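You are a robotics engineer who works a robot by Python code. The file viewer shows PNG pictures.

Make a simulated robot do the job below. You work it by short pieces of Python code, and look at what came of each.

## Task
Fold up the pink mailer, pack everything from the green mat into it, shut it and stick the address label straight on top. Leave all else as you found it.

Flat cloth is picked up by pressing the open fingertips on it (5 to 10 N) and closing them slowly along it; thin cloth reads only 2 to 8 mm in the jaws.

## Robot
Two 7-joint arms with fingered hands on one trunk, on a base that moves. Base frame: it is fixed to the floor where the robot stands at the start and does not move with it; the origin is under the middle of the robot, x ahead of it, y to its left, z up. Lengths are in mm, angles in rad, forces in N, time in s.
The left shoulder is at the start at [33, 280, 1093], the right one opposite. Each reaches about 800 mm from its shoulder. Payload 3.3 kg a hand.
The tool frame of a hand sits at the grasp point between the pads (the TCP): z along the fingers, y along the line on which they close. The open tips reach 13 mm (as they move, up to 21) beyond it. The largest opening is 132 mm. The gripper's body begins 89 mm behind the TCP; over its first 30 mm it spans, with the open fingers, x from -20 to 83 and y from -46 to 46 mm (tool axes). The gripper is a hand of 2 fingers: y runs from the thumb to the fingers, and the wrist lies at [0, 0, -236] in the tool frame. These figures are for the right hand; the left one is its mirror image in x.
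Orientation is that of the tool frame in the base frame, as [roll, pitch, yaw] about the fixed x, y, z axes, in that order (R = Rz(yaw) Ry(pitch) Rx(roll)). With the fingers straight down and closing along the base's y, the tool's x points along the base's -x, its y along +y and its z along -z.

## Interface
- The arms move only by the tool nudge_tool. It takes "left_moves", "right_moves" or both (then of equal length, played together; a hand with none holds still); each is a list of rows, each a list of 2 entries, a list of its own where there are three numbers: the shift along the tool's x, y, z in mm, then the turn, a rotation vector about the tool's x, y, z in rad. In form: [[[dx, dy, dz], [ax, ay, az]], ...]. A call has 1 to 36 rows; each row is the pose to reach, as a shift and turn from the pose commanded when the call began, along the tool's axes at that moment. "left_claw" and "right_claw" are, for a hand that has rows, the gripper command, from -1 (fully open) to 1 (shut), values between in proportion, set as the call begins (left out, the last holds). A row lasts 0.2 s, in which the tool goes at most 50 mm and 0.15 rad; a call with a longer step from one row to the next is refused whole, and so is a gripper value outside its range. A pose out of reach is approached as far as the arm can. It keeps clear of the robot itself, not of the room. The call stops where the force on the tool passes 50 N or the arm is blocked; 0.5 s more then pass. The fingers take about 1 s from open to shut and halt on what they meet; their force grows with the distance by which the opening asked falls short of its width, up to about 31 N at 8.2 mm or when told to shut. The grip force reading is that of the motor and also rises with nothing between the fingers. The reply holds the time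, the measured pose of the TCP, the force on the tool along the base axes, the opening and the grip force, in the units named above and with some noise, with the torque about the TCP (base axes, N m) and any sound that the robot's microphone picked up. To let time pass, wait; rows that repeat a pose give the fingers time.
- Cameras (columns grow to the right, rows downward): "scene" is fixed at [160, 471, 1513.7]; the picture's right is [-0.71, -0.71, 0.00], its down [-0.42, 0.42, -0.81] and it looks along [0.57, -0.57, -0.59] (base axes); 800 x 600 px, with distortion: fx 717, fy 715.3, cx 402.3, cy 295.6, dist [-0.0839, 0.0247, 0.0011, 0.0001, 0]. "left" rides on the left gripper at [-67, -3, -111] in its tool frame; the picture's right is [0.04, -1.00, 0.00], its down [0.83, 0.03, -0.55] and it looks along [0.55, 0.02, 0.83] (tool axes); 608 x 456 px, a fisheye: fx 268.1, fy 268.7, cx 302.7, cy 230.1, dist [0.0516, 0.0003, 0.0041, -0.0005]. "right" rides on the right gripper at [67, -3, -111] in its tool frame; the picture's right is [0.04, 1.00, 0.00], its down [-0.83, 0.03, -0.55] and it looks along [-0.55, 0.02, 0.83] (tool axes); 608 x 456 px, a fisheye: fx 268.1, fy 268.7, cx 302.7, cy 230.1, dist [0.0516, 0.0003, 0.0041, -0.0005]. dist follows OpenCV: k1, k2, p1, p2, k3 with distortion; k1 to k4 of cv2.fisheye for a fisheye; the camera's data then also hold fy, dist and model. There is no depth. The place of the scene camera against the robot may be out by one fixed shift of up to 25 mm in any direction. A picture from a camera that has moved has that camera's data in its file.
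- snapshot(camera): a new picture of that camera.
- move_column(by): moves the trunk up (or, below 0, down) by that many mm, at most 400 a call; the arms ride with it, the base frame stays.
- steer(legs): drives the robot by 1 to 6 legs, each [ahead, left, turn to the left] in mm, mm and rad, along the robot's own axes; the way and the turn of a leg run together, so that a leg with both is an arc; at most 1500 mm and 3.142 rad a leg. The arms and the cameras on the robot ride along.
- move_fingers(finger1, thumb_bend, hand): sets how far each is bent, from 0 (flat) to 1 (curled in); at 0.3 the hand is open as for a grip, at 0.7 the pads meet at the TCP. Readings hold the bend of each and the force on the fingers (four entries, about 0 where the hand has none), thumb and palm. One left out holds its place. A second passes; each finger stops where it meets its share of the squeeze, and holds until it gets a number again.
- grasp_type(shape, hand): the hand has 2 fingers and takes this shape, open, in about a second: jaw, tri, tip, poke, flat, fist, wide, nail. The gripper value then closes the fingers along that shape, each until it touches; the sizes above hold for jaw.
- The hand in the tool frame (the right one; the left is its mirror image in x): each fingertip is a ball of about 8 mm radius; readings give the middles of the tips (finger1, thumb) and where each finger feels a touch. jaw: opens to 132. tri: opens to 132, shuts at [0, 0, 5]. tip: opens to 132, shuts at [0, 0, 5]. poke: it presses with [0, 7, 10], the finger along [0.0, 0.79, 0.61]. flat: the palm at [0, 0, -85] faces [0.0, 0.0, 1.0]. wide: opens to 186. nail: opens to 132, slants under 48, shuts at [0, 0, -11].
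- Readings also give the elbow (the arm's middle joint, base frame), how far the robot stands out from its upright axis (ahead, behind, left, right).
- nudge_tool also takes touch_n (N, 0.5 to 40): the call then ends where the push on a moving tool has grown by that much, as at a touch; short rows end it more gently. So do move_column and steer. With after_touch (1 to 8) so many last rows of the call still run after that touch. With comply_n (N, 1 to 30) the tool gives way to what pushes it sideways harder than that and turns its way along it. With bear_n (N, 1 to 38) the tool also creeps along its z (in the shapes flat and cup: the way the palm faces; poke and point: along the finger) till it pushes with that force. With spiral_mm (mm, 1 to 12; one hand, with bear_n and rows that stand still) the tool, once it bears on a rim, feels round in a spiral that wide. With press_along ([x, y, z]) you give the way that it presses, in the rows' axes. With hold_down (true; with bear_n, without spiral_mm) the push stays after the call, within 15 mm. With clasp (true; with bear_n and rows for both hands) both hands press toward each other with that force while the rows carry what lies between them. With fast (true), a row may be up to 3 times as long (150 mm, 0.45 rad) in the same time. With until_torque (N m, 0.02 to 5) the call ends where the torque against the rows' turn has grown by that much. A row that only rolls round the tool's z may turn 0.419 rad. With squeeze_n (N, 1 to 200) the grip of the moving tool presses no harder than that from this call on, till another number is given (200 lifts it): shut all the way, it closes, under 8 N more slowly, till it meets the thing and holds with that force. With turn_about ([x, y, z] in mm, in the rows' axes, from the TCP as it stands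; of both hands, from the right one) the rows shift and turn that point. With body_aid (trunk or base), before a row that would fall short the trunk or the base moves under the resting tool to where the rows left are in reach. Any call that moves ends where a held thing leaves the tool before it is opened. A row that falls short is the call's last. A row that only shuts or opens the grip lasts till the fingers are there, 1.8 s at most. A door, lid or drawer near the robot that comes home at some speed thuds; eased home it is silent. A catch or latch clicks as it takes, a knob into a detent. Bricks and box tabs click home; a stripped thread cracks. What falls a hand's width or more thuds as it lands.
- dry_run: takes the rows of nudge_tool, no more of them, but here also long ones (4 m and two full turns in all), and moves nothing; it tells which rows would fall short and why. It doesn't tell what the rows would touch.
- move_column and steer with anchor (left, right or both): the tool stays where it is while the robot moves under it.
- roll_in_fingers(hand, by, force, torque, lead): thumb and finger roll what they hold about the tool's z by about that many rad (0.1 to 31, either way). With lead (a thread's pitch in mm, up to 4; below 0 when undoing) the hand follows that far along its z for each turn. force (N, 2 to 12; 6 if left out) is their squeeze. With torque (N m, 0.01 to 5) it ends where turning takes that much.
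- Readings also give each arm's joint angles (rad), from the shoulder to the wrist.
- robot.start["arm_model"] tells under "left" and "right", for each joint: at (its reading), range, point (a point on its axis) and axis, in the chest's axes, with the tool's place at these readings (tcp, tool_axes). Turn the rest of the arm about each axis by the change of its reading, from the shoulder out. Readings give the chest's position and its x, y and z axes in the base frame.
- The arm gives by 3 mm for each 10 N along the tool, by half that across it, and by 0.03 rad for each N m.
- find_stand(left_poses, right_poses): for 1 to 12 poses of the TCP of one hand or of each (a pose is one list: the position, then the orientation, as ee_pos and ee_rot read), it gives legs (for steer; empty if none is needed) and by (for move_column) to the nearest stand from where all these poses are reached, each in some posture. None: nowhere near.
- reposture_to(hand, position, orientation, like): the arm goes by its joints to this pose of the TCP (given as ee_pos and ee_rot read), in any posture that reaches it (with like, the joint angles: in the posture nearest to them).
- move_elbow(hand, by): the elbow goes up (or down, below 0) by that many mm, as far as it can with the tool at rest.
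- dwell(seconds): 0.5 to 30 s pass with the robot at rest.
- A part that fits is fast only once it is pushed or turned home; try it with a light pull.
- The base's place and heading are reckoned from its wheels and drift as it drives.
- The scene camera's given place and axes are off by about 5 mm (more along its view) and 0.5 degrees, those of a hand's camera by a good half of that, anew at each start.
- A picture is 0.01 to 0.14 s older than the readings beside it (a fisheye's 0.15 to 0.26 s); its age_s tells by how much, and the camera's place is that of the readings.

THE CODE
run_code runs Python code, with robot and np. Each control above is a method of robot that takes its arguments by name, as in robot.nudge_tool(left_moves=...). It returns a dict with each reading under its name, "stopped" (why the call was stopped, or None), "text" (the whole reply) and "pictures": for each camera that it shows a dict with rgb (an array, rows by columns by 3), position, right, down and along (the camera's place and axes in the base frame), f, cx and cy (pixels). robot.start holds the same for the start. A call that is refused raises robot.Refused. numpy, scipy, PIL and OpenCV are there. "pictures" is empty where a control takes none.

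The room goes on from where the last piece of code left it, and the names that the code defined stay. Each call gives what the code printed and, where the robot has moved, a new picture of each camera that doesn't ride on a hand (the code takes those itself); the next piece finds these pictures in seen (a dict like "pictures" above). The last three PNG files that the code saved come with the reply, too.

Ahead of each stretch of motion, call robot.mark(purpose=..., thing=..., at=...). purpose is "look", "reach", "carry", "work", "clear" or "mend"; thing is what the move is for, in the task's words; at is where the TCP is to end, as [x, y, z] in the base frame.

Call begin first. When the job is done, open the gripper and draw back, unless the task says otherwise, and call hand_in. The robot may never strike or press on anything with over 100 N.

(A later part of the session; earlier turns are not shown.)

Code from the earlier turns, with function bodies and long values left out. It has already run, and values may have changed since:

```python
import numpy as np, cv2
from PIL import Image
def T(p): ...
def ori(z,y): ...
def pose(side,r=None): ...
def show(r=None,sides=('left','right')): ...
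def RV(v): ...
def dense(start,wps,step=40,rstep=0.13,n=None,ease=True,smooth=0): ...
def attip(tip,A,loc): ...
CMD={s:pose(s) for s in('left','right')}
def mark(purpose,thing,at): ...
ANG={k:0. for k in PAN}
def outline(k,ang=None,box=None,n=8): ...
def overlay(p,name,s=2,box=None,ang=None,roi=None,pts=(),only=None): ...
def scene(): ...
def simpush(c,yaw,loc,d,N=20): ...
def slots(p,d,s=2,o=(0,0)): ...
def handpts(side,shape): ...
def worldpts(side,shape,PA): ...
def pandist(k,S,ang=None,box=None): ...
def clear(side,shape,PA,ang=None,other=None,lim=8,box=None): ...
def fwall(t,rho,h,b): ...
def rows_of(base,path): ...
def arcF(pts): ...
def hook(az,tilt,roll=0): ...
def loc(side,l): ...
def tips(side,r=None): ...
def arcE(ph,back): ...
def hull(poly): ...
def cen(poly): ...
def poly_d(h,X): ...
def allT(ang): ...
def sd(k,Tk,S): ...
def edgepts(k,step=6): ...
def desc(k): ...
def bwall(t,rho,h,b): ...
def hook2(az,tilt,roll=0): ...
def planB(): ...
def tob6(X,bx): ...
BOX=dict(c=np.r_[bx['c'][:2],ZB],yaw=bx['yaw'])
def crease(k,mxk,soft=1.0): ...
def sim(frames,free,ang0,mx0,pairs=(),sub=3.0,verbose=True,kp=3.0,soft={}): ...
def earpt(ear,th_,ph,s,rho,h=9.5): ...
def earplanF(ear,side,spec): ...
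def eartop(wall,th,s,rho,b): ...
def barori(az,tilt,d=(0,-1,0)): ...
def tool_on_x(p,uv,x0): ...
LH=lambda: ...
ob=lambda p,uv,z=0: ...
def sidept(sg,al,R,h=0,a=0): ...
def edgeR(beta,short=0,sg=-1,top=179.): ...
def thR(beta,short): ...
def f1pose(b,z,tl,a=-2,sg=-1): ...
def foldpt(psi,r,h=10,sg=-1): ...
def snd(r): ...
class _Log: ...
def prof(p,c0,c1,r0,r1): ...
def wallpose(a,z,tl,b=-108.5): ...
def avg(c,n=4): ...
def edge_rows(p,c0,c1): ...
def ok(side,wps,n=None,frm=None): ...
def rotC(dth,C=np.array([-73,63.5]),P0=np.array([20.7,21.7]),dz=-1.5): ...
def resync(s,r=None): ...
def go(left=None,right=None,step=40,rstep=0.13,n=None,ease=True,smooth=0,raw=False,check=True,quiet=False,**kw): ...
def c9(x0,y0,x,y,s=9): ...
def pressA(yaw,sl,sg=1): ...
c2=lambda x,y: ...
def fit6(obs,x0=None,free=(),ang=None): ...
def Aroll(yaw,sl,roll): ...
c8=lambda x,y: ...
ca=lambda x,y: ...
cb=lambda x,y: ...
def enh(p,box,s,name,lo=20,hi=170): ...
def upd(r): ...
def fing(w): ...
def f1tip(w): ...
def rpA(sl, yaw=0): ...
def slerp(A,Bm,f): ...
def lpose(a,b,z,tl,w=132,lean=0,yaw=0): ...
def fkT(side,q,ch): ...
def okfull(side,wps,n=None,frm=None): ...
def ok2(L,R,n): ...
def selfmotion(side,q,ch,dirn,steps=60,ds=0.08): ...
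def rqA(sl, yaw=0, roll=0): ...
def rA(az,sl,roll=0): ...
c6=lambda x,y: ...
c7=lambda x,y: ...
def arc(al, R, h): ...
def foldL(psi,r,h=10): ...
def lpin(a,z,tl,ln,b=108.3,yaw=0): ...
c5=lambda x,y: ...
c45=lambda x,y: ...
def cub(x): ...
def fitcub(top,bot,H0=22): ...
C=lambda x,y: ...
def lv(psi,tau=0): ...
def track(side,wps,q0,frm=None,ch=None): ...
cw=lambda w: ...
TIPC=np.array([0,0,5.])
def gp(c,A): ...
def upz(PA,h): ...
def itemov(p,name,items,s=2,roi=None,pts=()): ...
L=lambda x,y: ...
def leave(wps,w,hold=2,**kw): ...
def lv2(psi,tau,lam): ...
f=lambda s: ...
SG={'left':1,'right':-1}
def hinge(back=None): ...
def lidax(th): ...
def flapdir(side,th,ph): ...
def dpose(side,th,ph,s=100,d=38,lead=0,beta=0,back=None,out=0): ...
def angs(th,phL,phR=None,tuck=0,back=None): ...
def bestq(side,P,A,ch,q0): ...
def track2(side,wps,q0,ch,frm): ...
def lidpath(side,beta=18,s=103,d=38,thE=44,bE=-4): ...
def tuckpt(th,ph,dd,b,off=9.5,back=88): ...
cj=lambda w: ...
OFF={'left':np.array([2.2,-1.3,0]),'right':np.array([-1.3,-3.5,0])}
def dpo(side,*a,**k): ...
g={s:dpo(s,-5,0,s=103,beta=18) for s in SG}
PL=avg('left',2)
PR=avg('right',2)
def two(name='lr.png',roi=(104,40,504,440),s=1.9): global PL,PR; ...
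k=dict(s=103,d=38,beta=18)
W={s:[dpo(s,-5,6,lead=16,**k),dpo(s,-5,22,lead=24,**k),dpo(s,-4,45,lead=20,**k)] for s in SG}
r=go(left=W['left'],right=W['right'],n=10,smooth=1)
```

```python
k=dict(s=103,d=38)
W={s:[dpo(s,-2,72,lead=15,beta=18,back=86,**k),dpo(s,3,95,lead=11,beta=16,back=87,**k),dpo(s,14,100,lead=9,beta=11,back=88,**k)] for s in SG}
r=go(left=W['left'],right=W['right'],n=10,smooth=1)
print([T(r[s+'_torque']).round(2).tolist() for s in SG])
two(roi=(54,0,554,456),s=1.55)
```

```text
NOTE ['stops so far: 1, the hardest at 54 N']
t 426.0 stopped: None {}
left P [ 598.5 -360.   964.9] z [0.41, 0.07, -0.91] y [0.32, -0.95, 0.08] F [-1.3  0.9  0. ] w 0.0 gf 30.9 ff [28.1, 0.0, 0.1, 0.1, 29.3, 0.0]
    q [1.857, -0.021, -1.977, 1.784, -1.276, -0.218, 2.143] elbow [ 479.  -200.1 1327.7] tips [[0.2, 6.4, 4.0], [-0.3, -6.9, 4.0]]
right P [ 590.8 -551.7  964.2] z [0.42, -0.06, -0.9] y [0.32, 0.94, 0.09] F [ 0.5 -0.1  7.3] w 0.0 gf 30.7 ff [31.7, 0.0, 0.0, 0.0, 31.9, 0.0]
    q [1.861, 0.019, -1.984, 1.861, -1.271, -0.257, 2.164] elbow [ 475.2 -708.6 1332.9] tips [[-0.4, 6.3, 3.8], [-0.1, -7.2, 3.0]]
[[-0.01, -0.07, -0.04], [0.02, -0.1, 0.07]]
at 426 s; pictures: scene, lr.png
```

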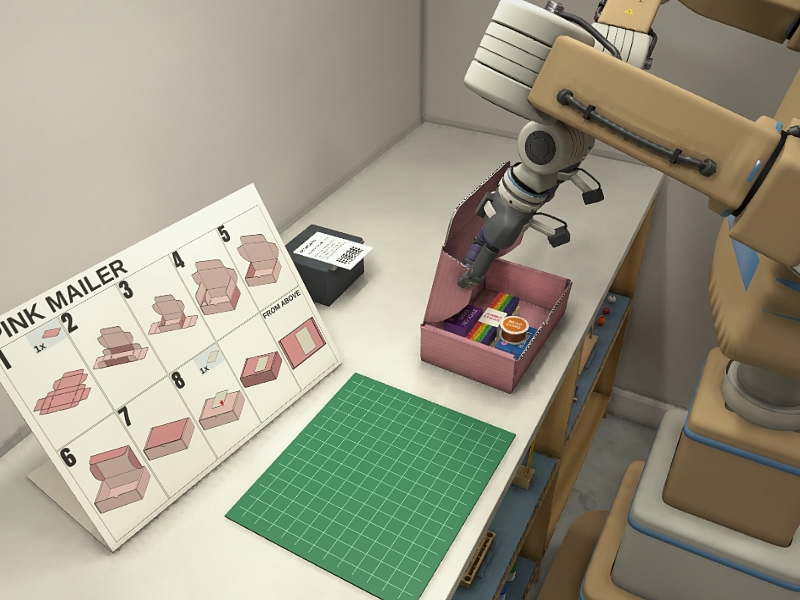

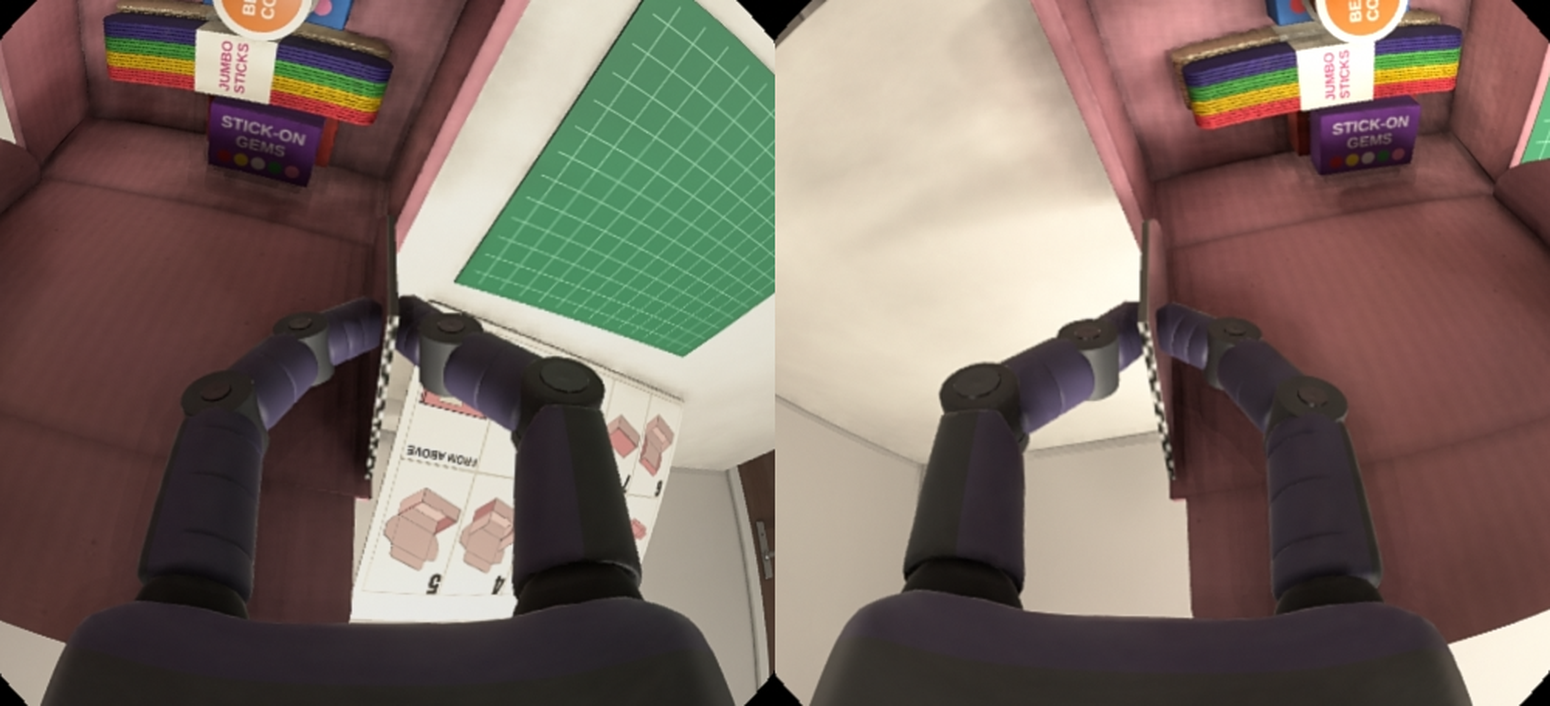

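```python
PSz=scene(); on=['back','lid','tuck','dustL','dustR','topR','topL','front','outL']
overlay(PSz,'s.png',5,only=on,ang=angs(14,100,back=88),roi=(380,140,620,410))
def shf(PA,du,dz=0): return (PA[0]+[du,0,dz],PA[1])
for thE,sl in((44,0),(44,25),(48,25),(48,40),(52,40)):
    o=[]
    for s in SG:
        W=[dpo(s,28,99,lead=8,beta=6,back=88,**k),shf(dpo(s,thE,97,lead=7,beta=1,back=88,**k),sl)]
        ex=shf(dpo(s,thE,90,lead=5,beta=1,back=88,out=33,**k),sl)
        o.append((ok(s,W),ok(s,W+[ex])))
    print(thE,sl,o)
```

```text
44 0 [("hort: row 4 (row 4: the arm would meet the robot's body; short by 7.0 mm and 0.052 rad; another posture of t", "hort: row 4, 5, 6 (row 4: the arm would meet the robot's body; short by 7.0 mm and 0.052 rad; another postur"), ("short: row 4 (row 4: the arm would meet the robot's body; short by 6.0 mm and 0.035 rad; another posture of ", "short: row 4, 5, 6 (row 4: the arm would meet the robot's body; short by 5.0 mm and 0.035 rad; another postu")]
44 25 [('OK', "hort: row 6 (row 6: the arm would meet the robot's body; short by 11.0 mm and 0.052 rad; another posture of "), ('OK', "short: row 6 (row 6: the arm would meet the robot's body; short by 10.0 mm and 0.052 rad; another posture of")]
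48 25 [("hort: row 5 (row 5: the arm would meet the robot's body; short by 6.0 mm and 0.052 rad; another posture of t", "hort: row 4, 5, 6 (row 4: the arm would meet the robot's body; short by 6.0 mm and 0.052 rad; another postur"), ("short: row 5 (row 5: the arm would meet the robot's body; short by 7.0 mm and 0.052 rad; another posture of ", "short: row 4, 5, 6 (row 4: the arm would meet the robot's body; short by 4.0 mm and 0.035 rad; another postu")]
48 40 [('OK', "hort: row 5, 6 (row 5: the arm would meet the robot's body; short by 9.0 mm and 0.052 rad; another posture o"), ('OK', "short: row 5, 6 (row 5: the arm would meet the robot's body; short by 8.0 mm and 0.052 rad; another posture ")]
52 40 [("hort: row 4, 5 (row 4: the arm would meet the robot's body; short by 7.0 mm and 0.052 rad; another posture o", "hort: row 5, 6, 7 (row 5: the arm would meet the robot's body; short by 15.0 mm and 0.105 rad; another postu"), ("short: row 4, 5 (row 4: the arm would meet the robot's body; short by 5.0 mm and 0.035 rad; another posture ", "short: row 5, 6, 7 (row 5: the arm would meet the robot's body; short by 12.0 mm and 0.087 rad; another post")]
at 426 s; pictures: scene, s.png
```

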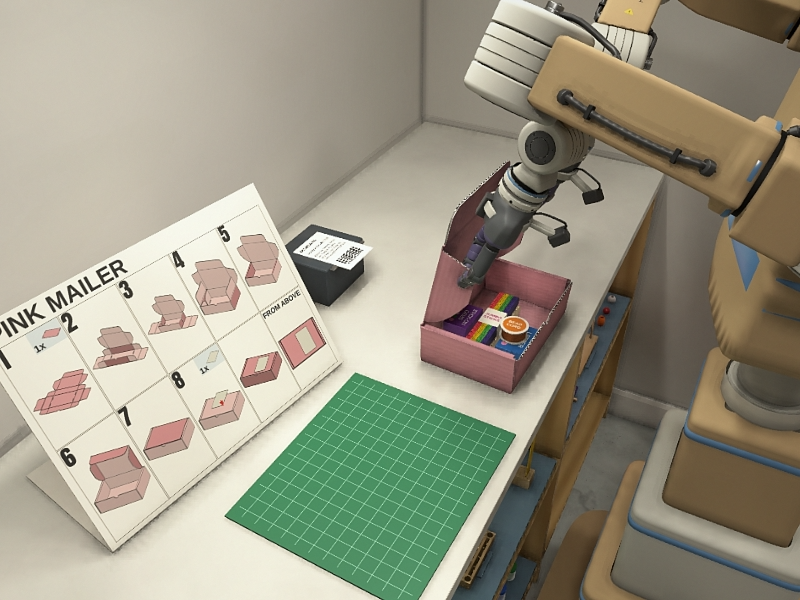

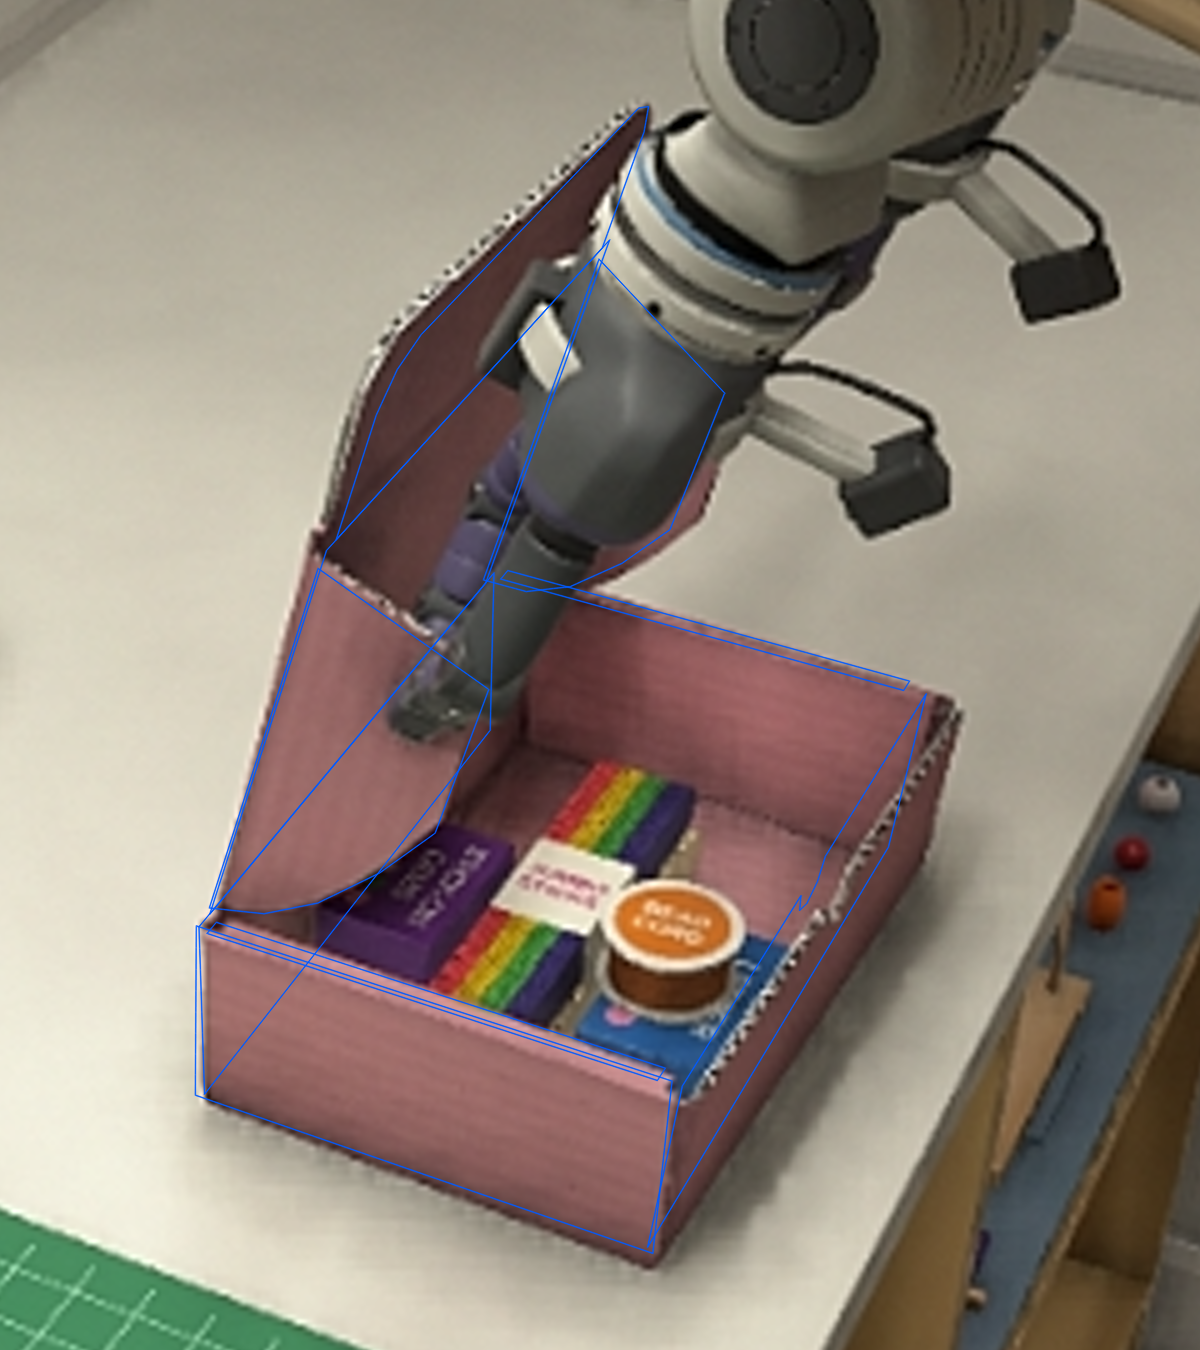

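```python
def yawout(side,PA,th,deg,db=0):
    es,en=lidax(th); tip=PA[0]+PA[1]@TIPC
    for sg in(1,-1):
        A=RV(en*np.radians(deg)*sg)@PA[1]
        if SG[side]*(PA[1][1,2]-A[1,2])*deg>=0: return attip(tip+[0,SG[side]*db,0],A,TIPC)
for thE,sl,bE in((42,25,0),(42,40,0),(45,40,0),(45,55,0),(48,55,0)):
    o=[]
    for s in SG:
        W=[dpo(s,28,99,lead=8,beta=5,back=88,**k),shf(dpo(s,thE,97,lead=7,beta=bE,back=88,**k),sl)]
        ex=shf(dpo(s,thE,90,lead=5,beta=bE,back=88,out=33,**k),sl)
        ex2=yawout(s,ex,thE,18); ex3=yawout(s,ex,thE,35,60)
        o.append((ok(s,W)[:14],ok(s,W+[ex])[:18],ok(s,W+[ex2])[:18],ok(s,W+[ex2,ex3])[:18]))
    print(thE,sl,o)
```

```text
42 25 [('OK', 'OK', 'OK', 'OK'), ('OK', 'OK', 'OK', 'OK')]
42 40 [('OK', 'OK', 'OK', 'OK'), ('OK', 'OK', 'OK', 'OK')]
45 40 [('OK', 'OK', 'OK', 'OK'), ('OK', 'OK', 'OK', 'OK')]
45 55 [('OK', 'OK', 'OK', 'OK'), ('OK', 'OK', 'OK', 'OK')]
48 55 [('OK', 'OK', 'OK', 'hort: row 8 (row 8'), ('OK', 'OK', 'OK', 'short: row 8 (row ')]
at 426 s; pictures: scene
```

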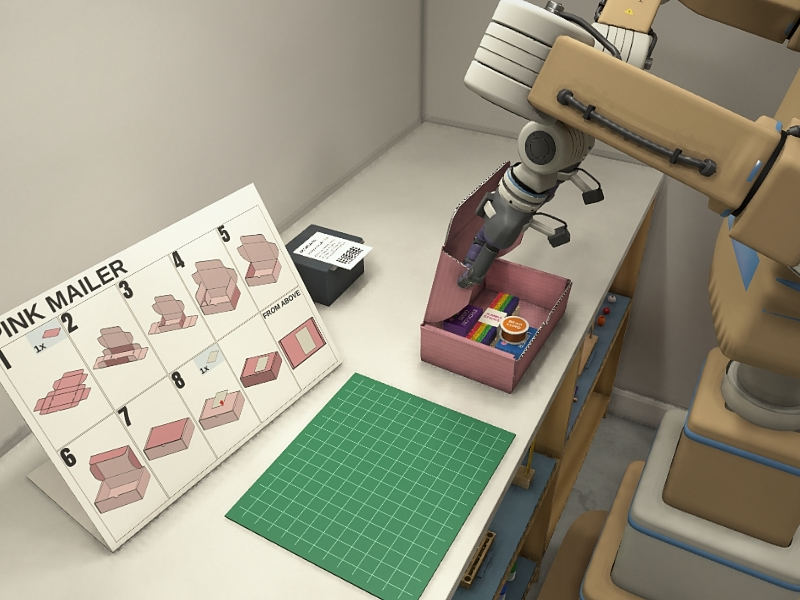

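```python
yf={'left':-2.5,'right':3.5}
W={s:[shf(dpo(s,25,99,lead=8,beta=6,back=88,**k),yf[s]*.6),shf(dpo(s,37,98,lead=7,beta=2,back=88,**k),8+yf[s])] for s in SG}
r=go(left=W['left'],right=W['right'],n=6,smooth=1,touch_n=18)
PSz=scene()
bx=dict(BOX); bx['c']=BOX['c']+[8,0,0]
overlay(PSz,'s.png',5,only=on,ang=angs(37,98,back=88),box=bx,roi=(380,140,620,410))
two(roi=(54,0,554,456),s=1.55)
```

```text
NOTE ['stops so far: 1, the hardest at 54 N']
t 428.2 stopped: None {}
left P [ 570.9 -360.1  934.1] z [0.63, 0.01, -0.78] y [0.21, -0.97, 0.16] F [-0.5  1.4 -1. ] w 0.0 gf 31.7 ff [28.1, 0.0, 0.0, 0.0, 28.8, 0.0]
    q [1.803, -0.199, -2.176, 2.025, -1.335, -0.613, 2.562] elbow [ 473.7 -249.3 1306.5] tips [[0.2, 6.4, 4.0], [-0.3, -6.9, 4.0]]
right P [ 568.6 -555.1  933. ] z [0.63, -0.01, -0.77] y [0.21, 0.96, 0.16] F [-2.9  0.2  9.3] w 0.3 gf 31.0 ff [32.3, 0.1, 0.0, 0.0, 32.5, 0.0]
    q [1.812, -0.154, -2.203, 2.077, -1.307, -0.658, 2.548] elbow [ 472.1 -659.8 1312.5] tips [[-0.4, 6.3, 3.8], [-0.1, -7.2, 3.0]]
at 428 s; pictures: scene, s.png, lr.png
```

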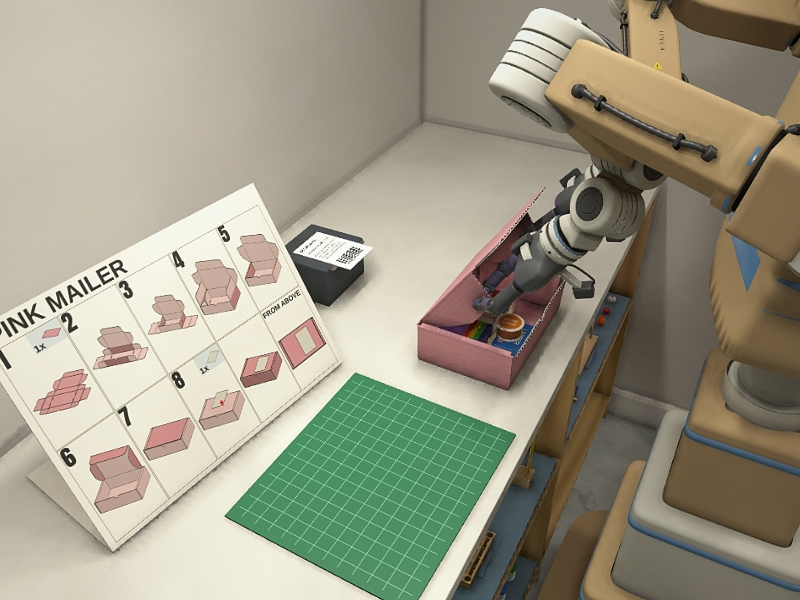

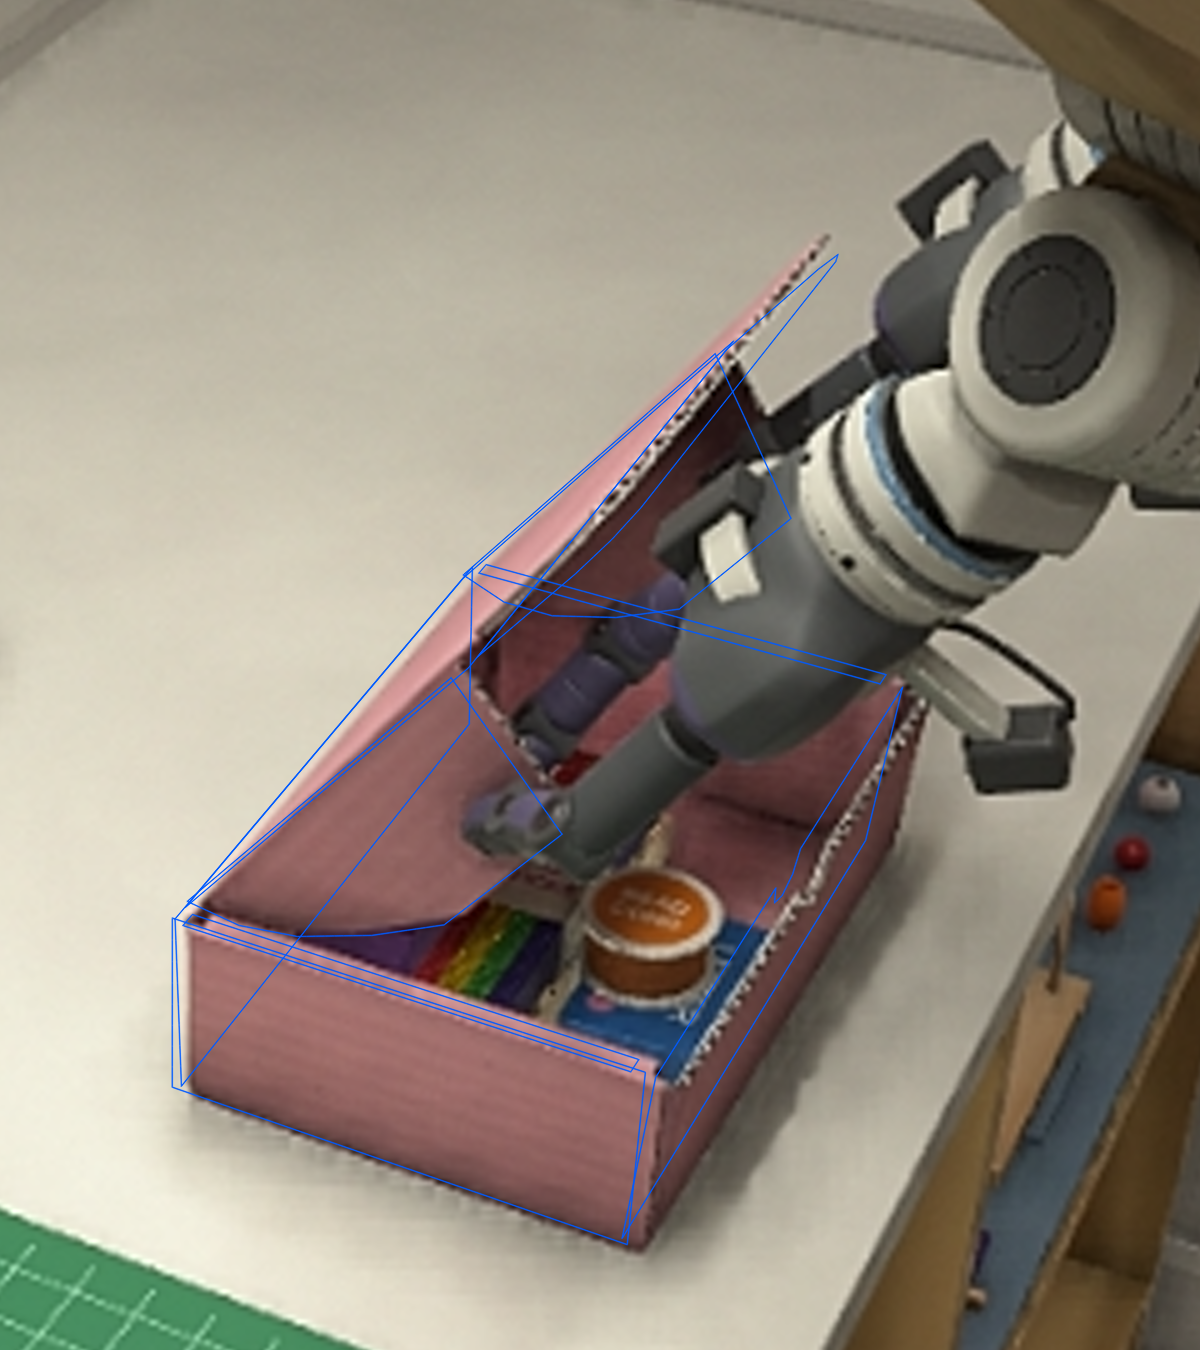

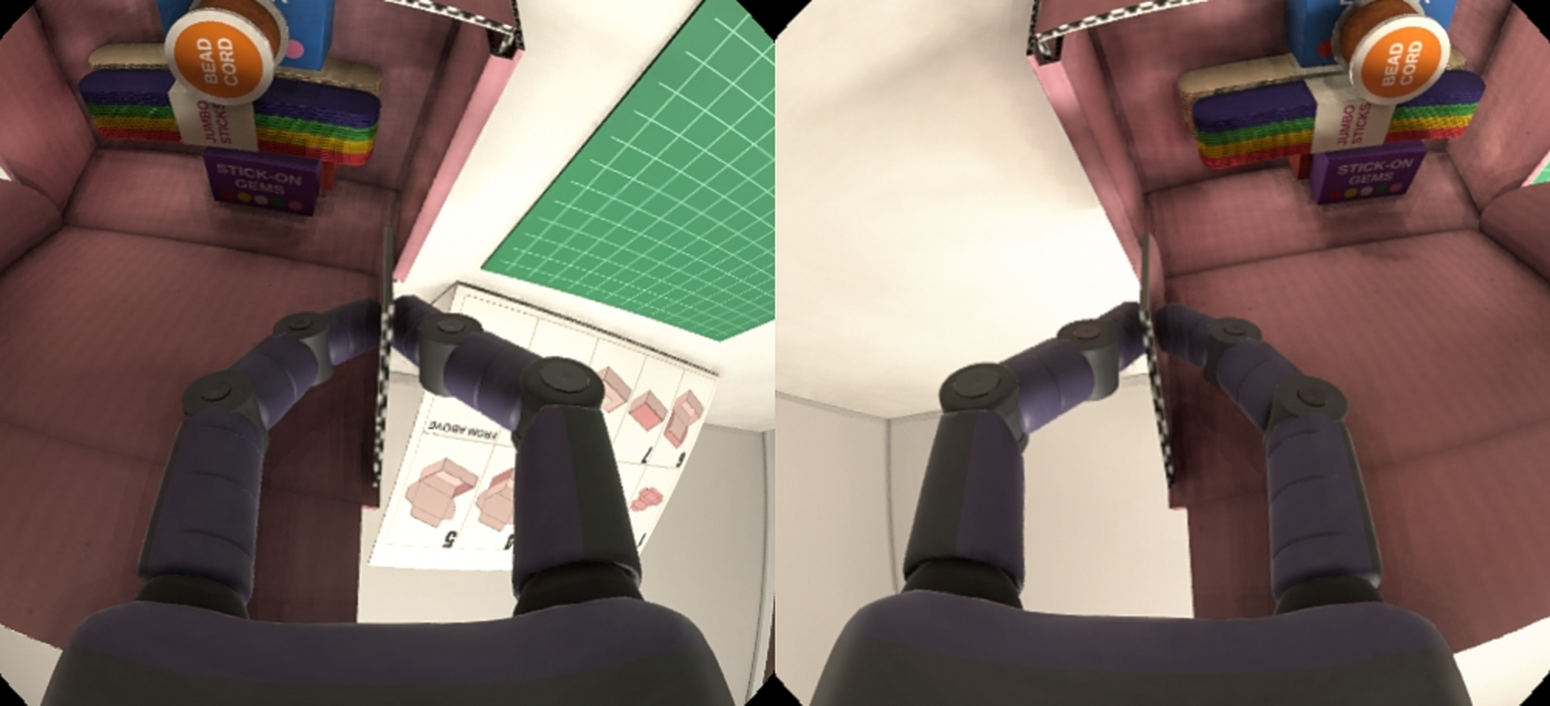

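```python
zf={'left':-1.3,'right':0.3}
W={s:[shf(dpo(s,42,97,lead=7,beta=1,back=88,**k),24+yf[s],zf[s]),shf(dpo(s,45.5,96,lead=6,beta=-0.5,back=88,**k),45+yf[s],zf[s])] for s in SG}
r=go(left=W['left'],right=W['right'],n=4,smooth=1,touch_n=20)
PSz=scene()
bx=dict(BOX); bx['c']=BOX['c']+[42,0,0]
overlay(PSz,'s.png',5,only=on,ang=angs(45,96,back=88),box=bx,roi=(360,140,600,410))
two(roi=(54,0,554,456),s=1.55)
```

```text
NOTE ['stops so far: 1, the hardest at 54 N']
t 430.1 stopped: None {}
left P [ 598.8 -359.   916.8] z [0.71, -0.0, -0.71] y [0.15, -0.98, 0.15] F [-0.2 -0.2  0.6] w 0.0 gf 31.1 ff [28.2, 0.0, 0.0, 0.0, 29.0, 0.0]
    q [1.751, -0.234, -2.286, 1.934, -1.293, -0.745, 2.503] elbow [ 474.  -259.  1287.4] tips [[0.2, 6.4, 4.0], [-0.3, -6.9, 4.0]]
right P [ 599.8 -557.2  916.5] z [0.71, 0.01, -0.7] y [0.14, 0.98, 0.15] F [-2.6 -1.3  4.4] w 0.2 gf 30.8 ff [30.9, 0.0, 0.1, 0.1, 32.0, 0.0]
    q [1.744, -0.178, -2.3, 1.979, -1.286, -0.81, 2.475] elbow [ 474.  -656.6 1285.3] tips [[-0.4, 6.3, 3.8], [-0.1, -7.2, 3.0]]
at 430 s; pictures: scene, s.png, lr.png
```

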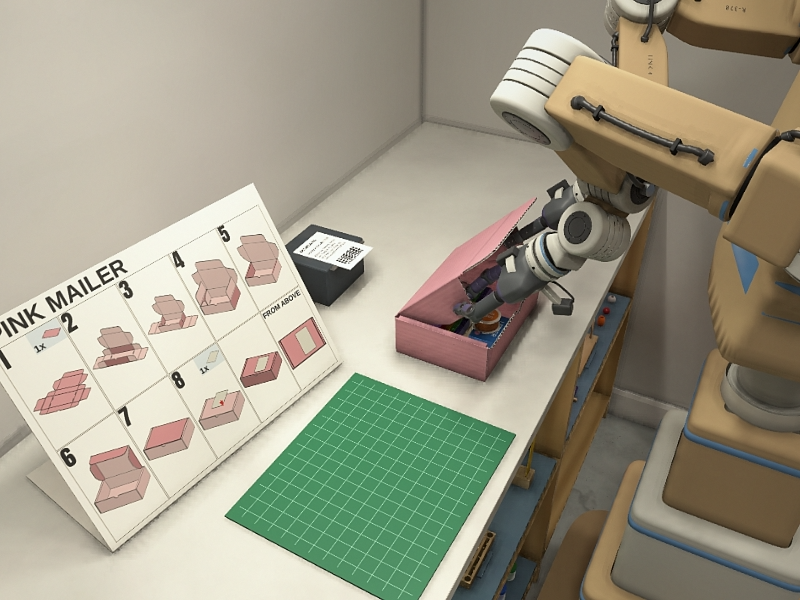

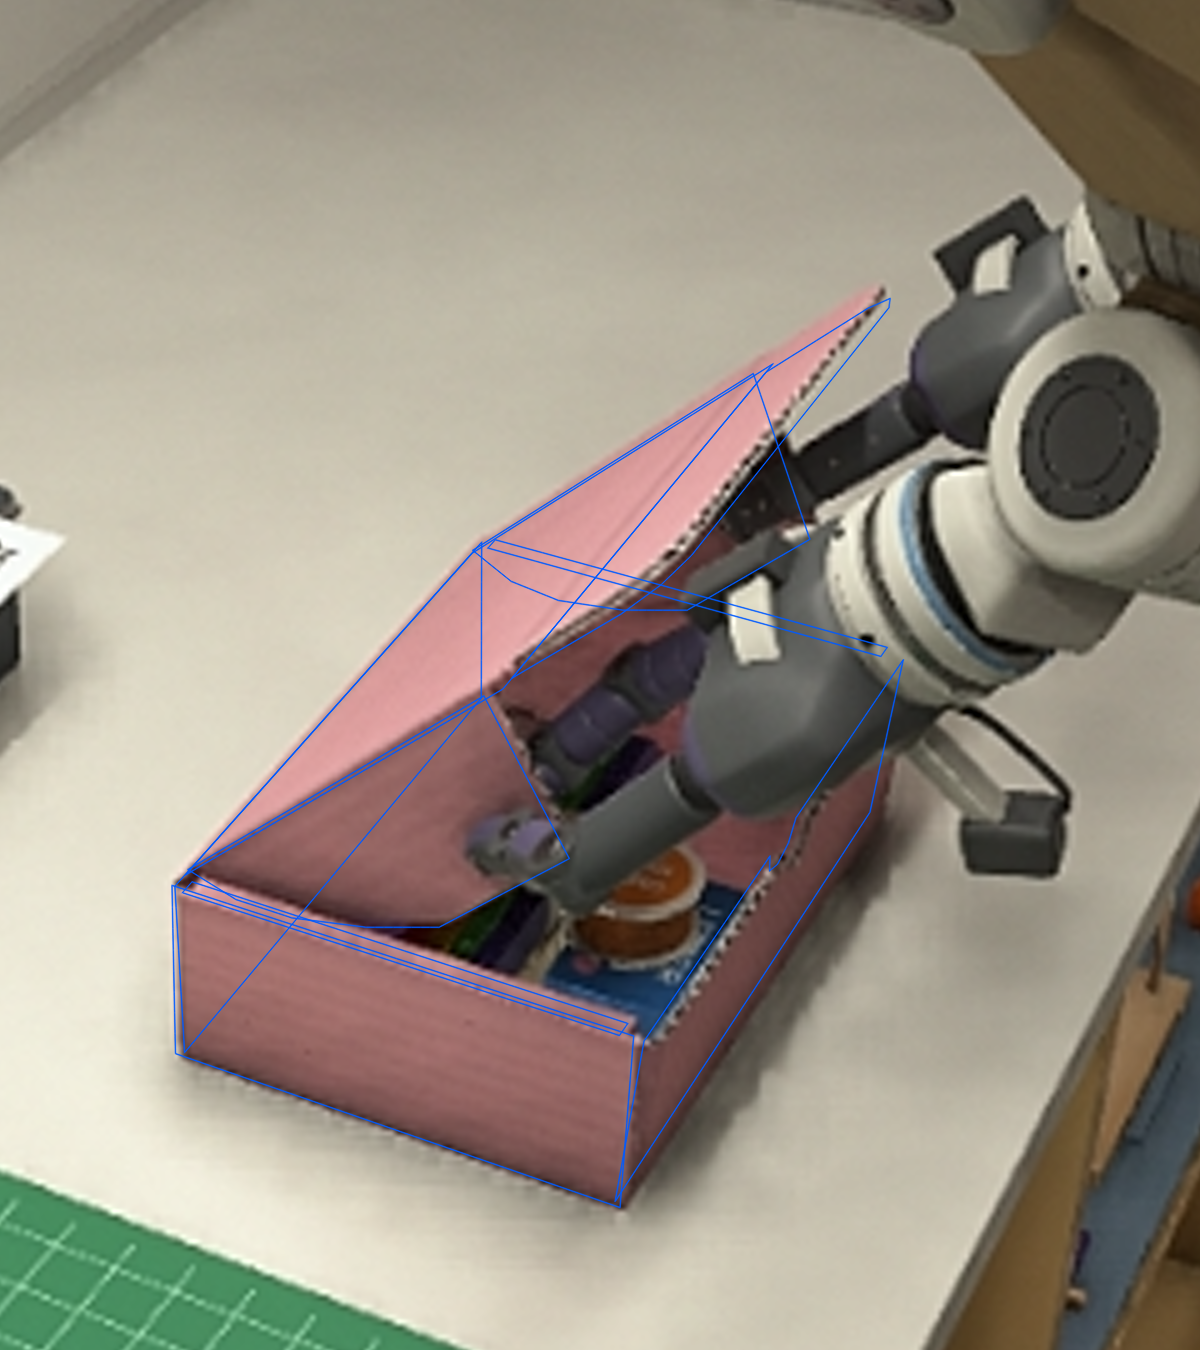

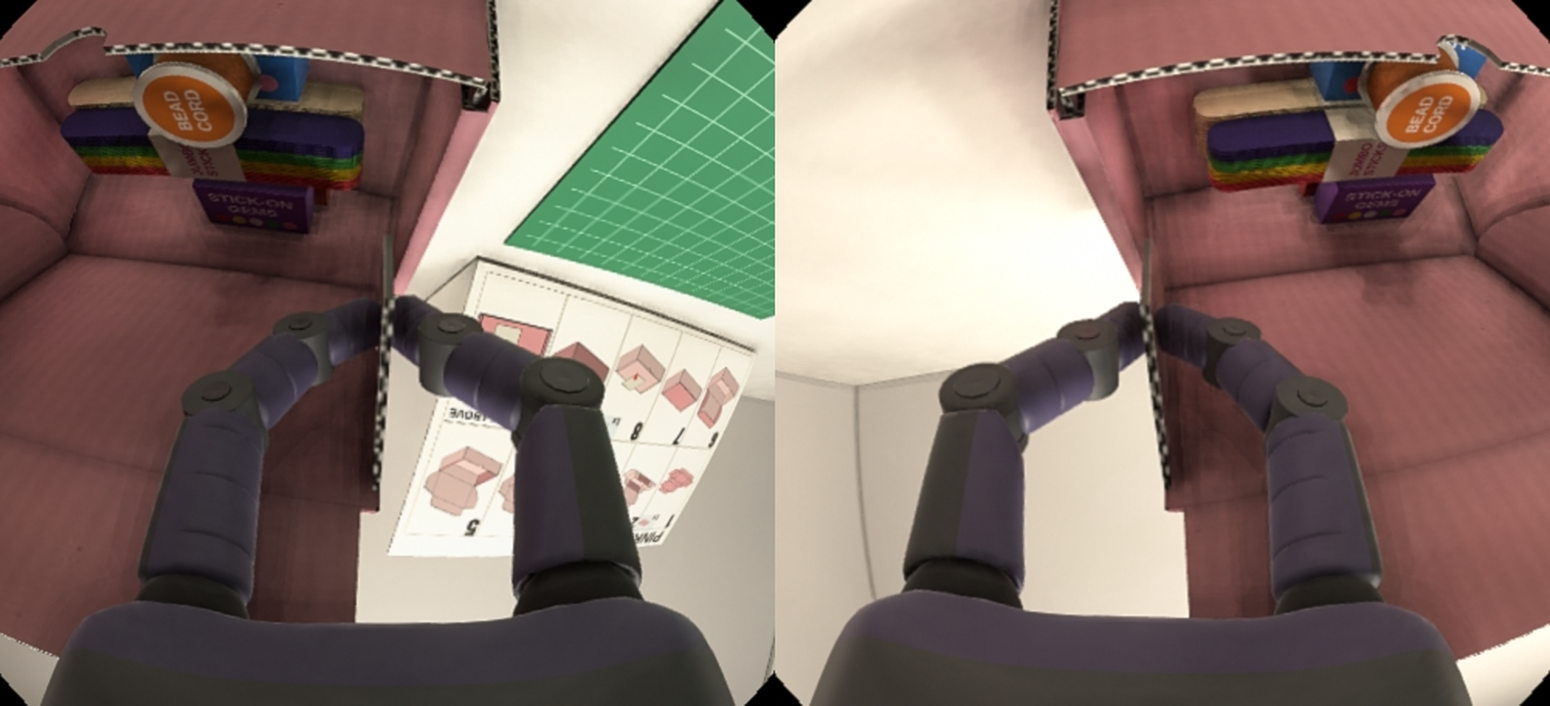

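```python
BOX['c']=np.array([624.7,-455.5,802.8]); ANG['back']=88.0
an=angs(44,88,back=88); an['dustL']=96
st=CMD['right']; es,en=lidax(44)
AR=ori((0.12,0.45,-0.88),(-1,0,-0.12)); NT=f1tip(75); print(NT)
OR=np.array([0,-3,0.])
def rtuck(th,ph,dd,b=20,off=9.5,A=None):
    tp,no=tuckpt(th,ph,dd,b,off); return attip(tp+OR,AR if A is None else A,NT)
ex=(st[0]+es*34+en*2,st[1])
w2=(ex[0]+[0,-62,3],slerp(st[1],AR,0.18))
w3=(np.array([590,-652,985.]),slerp(st[1],AR,0.5))
w4=(np.array([615,-590,1030.]),slerp(st[1],AR,0.8))
end=rtuck(44,0,48,off=20)
wps=[ex,w2,w3,w4,(end[0]+[3,-50,8],AR),end]
pR=dense(st,wps,40,0.13,None,True,1)
for p in pR: print(np.round(p[0]),clear('right',fing(75),p,an,other=('left',fing(0),CMD['left']),lim=16))
print(okfull('right',wps))
fold=[rtuck(52,0,48),rtuck(52,35,43),rtuck(52,70,38),rtuck(52,102,34),rtuck(70,100,31)]
print(okfull('right',wps+fold,n=36))
for p,(th,ph) in zip(fold,((52,0),(52,35),(52,70),(52,102),(70,100))): print(np.round(p[0]),clear('right',fing(75),p,angs(th,88,tuck=ph,back=88),lim=25))
```

```text
[ 0.  45.5  5.1]
[ 589. -561.  928.] {}
[ 580. -575.  937.] {}
[ 577. -597.  941.] {'f1-dustR': 8.3}
[ 578. -616.  945.] {'f1-dustR': 15.0}
[ 580. -628.  953.] {}
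[ 583. -635.  963.] {}
[ 586. -642.  972.] {}
[ 590. -646.  982.] {}
[ 595. -640.  993.] {}
[ 600. -626. 1004.] {}
[ 606. -611. 1014.] {}
[ 612. -594. 1024.] {}
[ 618. -567. 1030.] {'f1-tuck': 9.3}
[ 623. -534. 1034.] {'f1-tuck': 13.3}
[ 627. -498. 1034.] {'f1-tuck': 15.9}
[ 628. -465. 1032.] {'f1-tuck': 14.6}
[ 627. -441. 1029.] {'f1-tuck': 11.5}
every row is in reach
every row is in reach
[ 600. -441. 1002.] {'f1-tuck': 1.0}
[ 590. -441.  977.] {'f1-tuck': 1.0}
[ 595. -441.  953.] {'th-lid': 24.2, 'f1-tuck': 1.0}
[ 609. -441.  939.] {'th-lid': 21.4, 'f1-lid': 20.2, 'f1-tuck': 1.0}
[ 596. -441.  897.] {'th-lid': 1.5, 'f1-front': 13.6, 'f1-lid': 12.5, 'f1-tuck': 1.1}
at 430 s; pictures: scene
```

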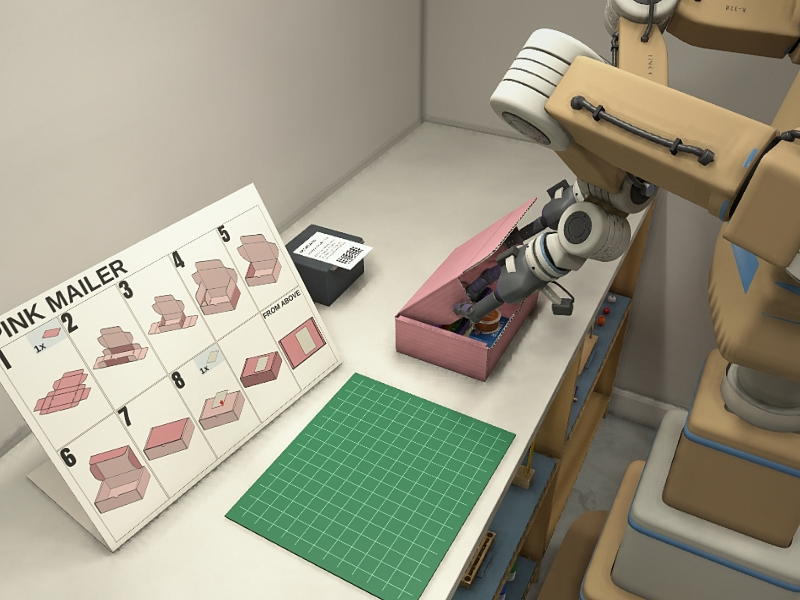

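```python
ex=(st[0]+es*38+en*2,st[1])
w2=(ex[0]+[-2,-62,3],slerp(st[1],AR,0.18))
w3=(np.array([592,-655,992.]),slerp(st[1],AR,0.5))
w4=(np.array([620,-592,1040.]),slerp(st[1],AR,0.8))
end=rtuck(44,0,48,off=22)
wps=[ex,w2,w3,w4,(end[0]+[4,-50,9],AR),end]
pR=[st]*2+dense(st,wps,40,0.13,None,True,1)
print([min(list(clear('right',fing(75),p,an,lim=30).values())+[30]) for p in pR])
mark('reach','tuck flap of the mailer lid',rtuck(44,0,48)[0])
r=go(right=pR,raw=True,right_claw=cj(75),squeeze_n=200)
show(sides=['left'])
PR=avg('right',3); PL=avg('left',2); PSz=scene()
overlay(PR,'r.png',2.5,only=['lid','tuck','dustR','topR','front','outR'],ang=an)
overlay(PSz,'s.png',5,only=on,ang=an,roi=(360,140,600,410))
```

```text
[11.4, 11.4, 16.3, 19.8, 13.0, 18.8, 30, 30, 30, 30, 30, 30, 30, 25.3, 18.5, 19.8, 20.1, 17.4, 13.5]
NOTE ['stops so far: 1, the hardest at 54 N']
t 436.9 stopped: None {}
right P [ 626.6 -439.7 1029.7] z [0.12, 0.45, -0.88] y [-0.99, 0.01, -0.13] F [0.1 0.3 0.1] w 75.1 gf 0.1 ff [0.0, 0.0, 0.0, 0.0, 0.0, 0.0]
    q [1.932, 0.136, -1.997, 1.485, -0.709, 0.316, -0.087] elbow [ 468.1 -744.2 1350.5] tips [[-0.2, 45.2, 4.8], [-0.4, -46.1, 5.4]]
t 436.9 stopped: None {}
left P [ 598.9 -359.6  917.1] z [0.71, -0.0, -0.71] y [0.15, -0.98, 0.15] F [-1.4  1.2  3.8] w 0.0 gf 31.0 ff [29.0, 0.1, 0.0, 0.1, 29.5, 0.0]
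    q [1.745, -0.236, -2.288, 1.932, -1.295, -0.749, 2.505] elbow [ 472.1 -261.7 1290.1] tips [[0.2, 6.4, 4.0], [-0.3, -6.9, 4.0]]
at 437 s; pictures: scene, r.png, s.png
```

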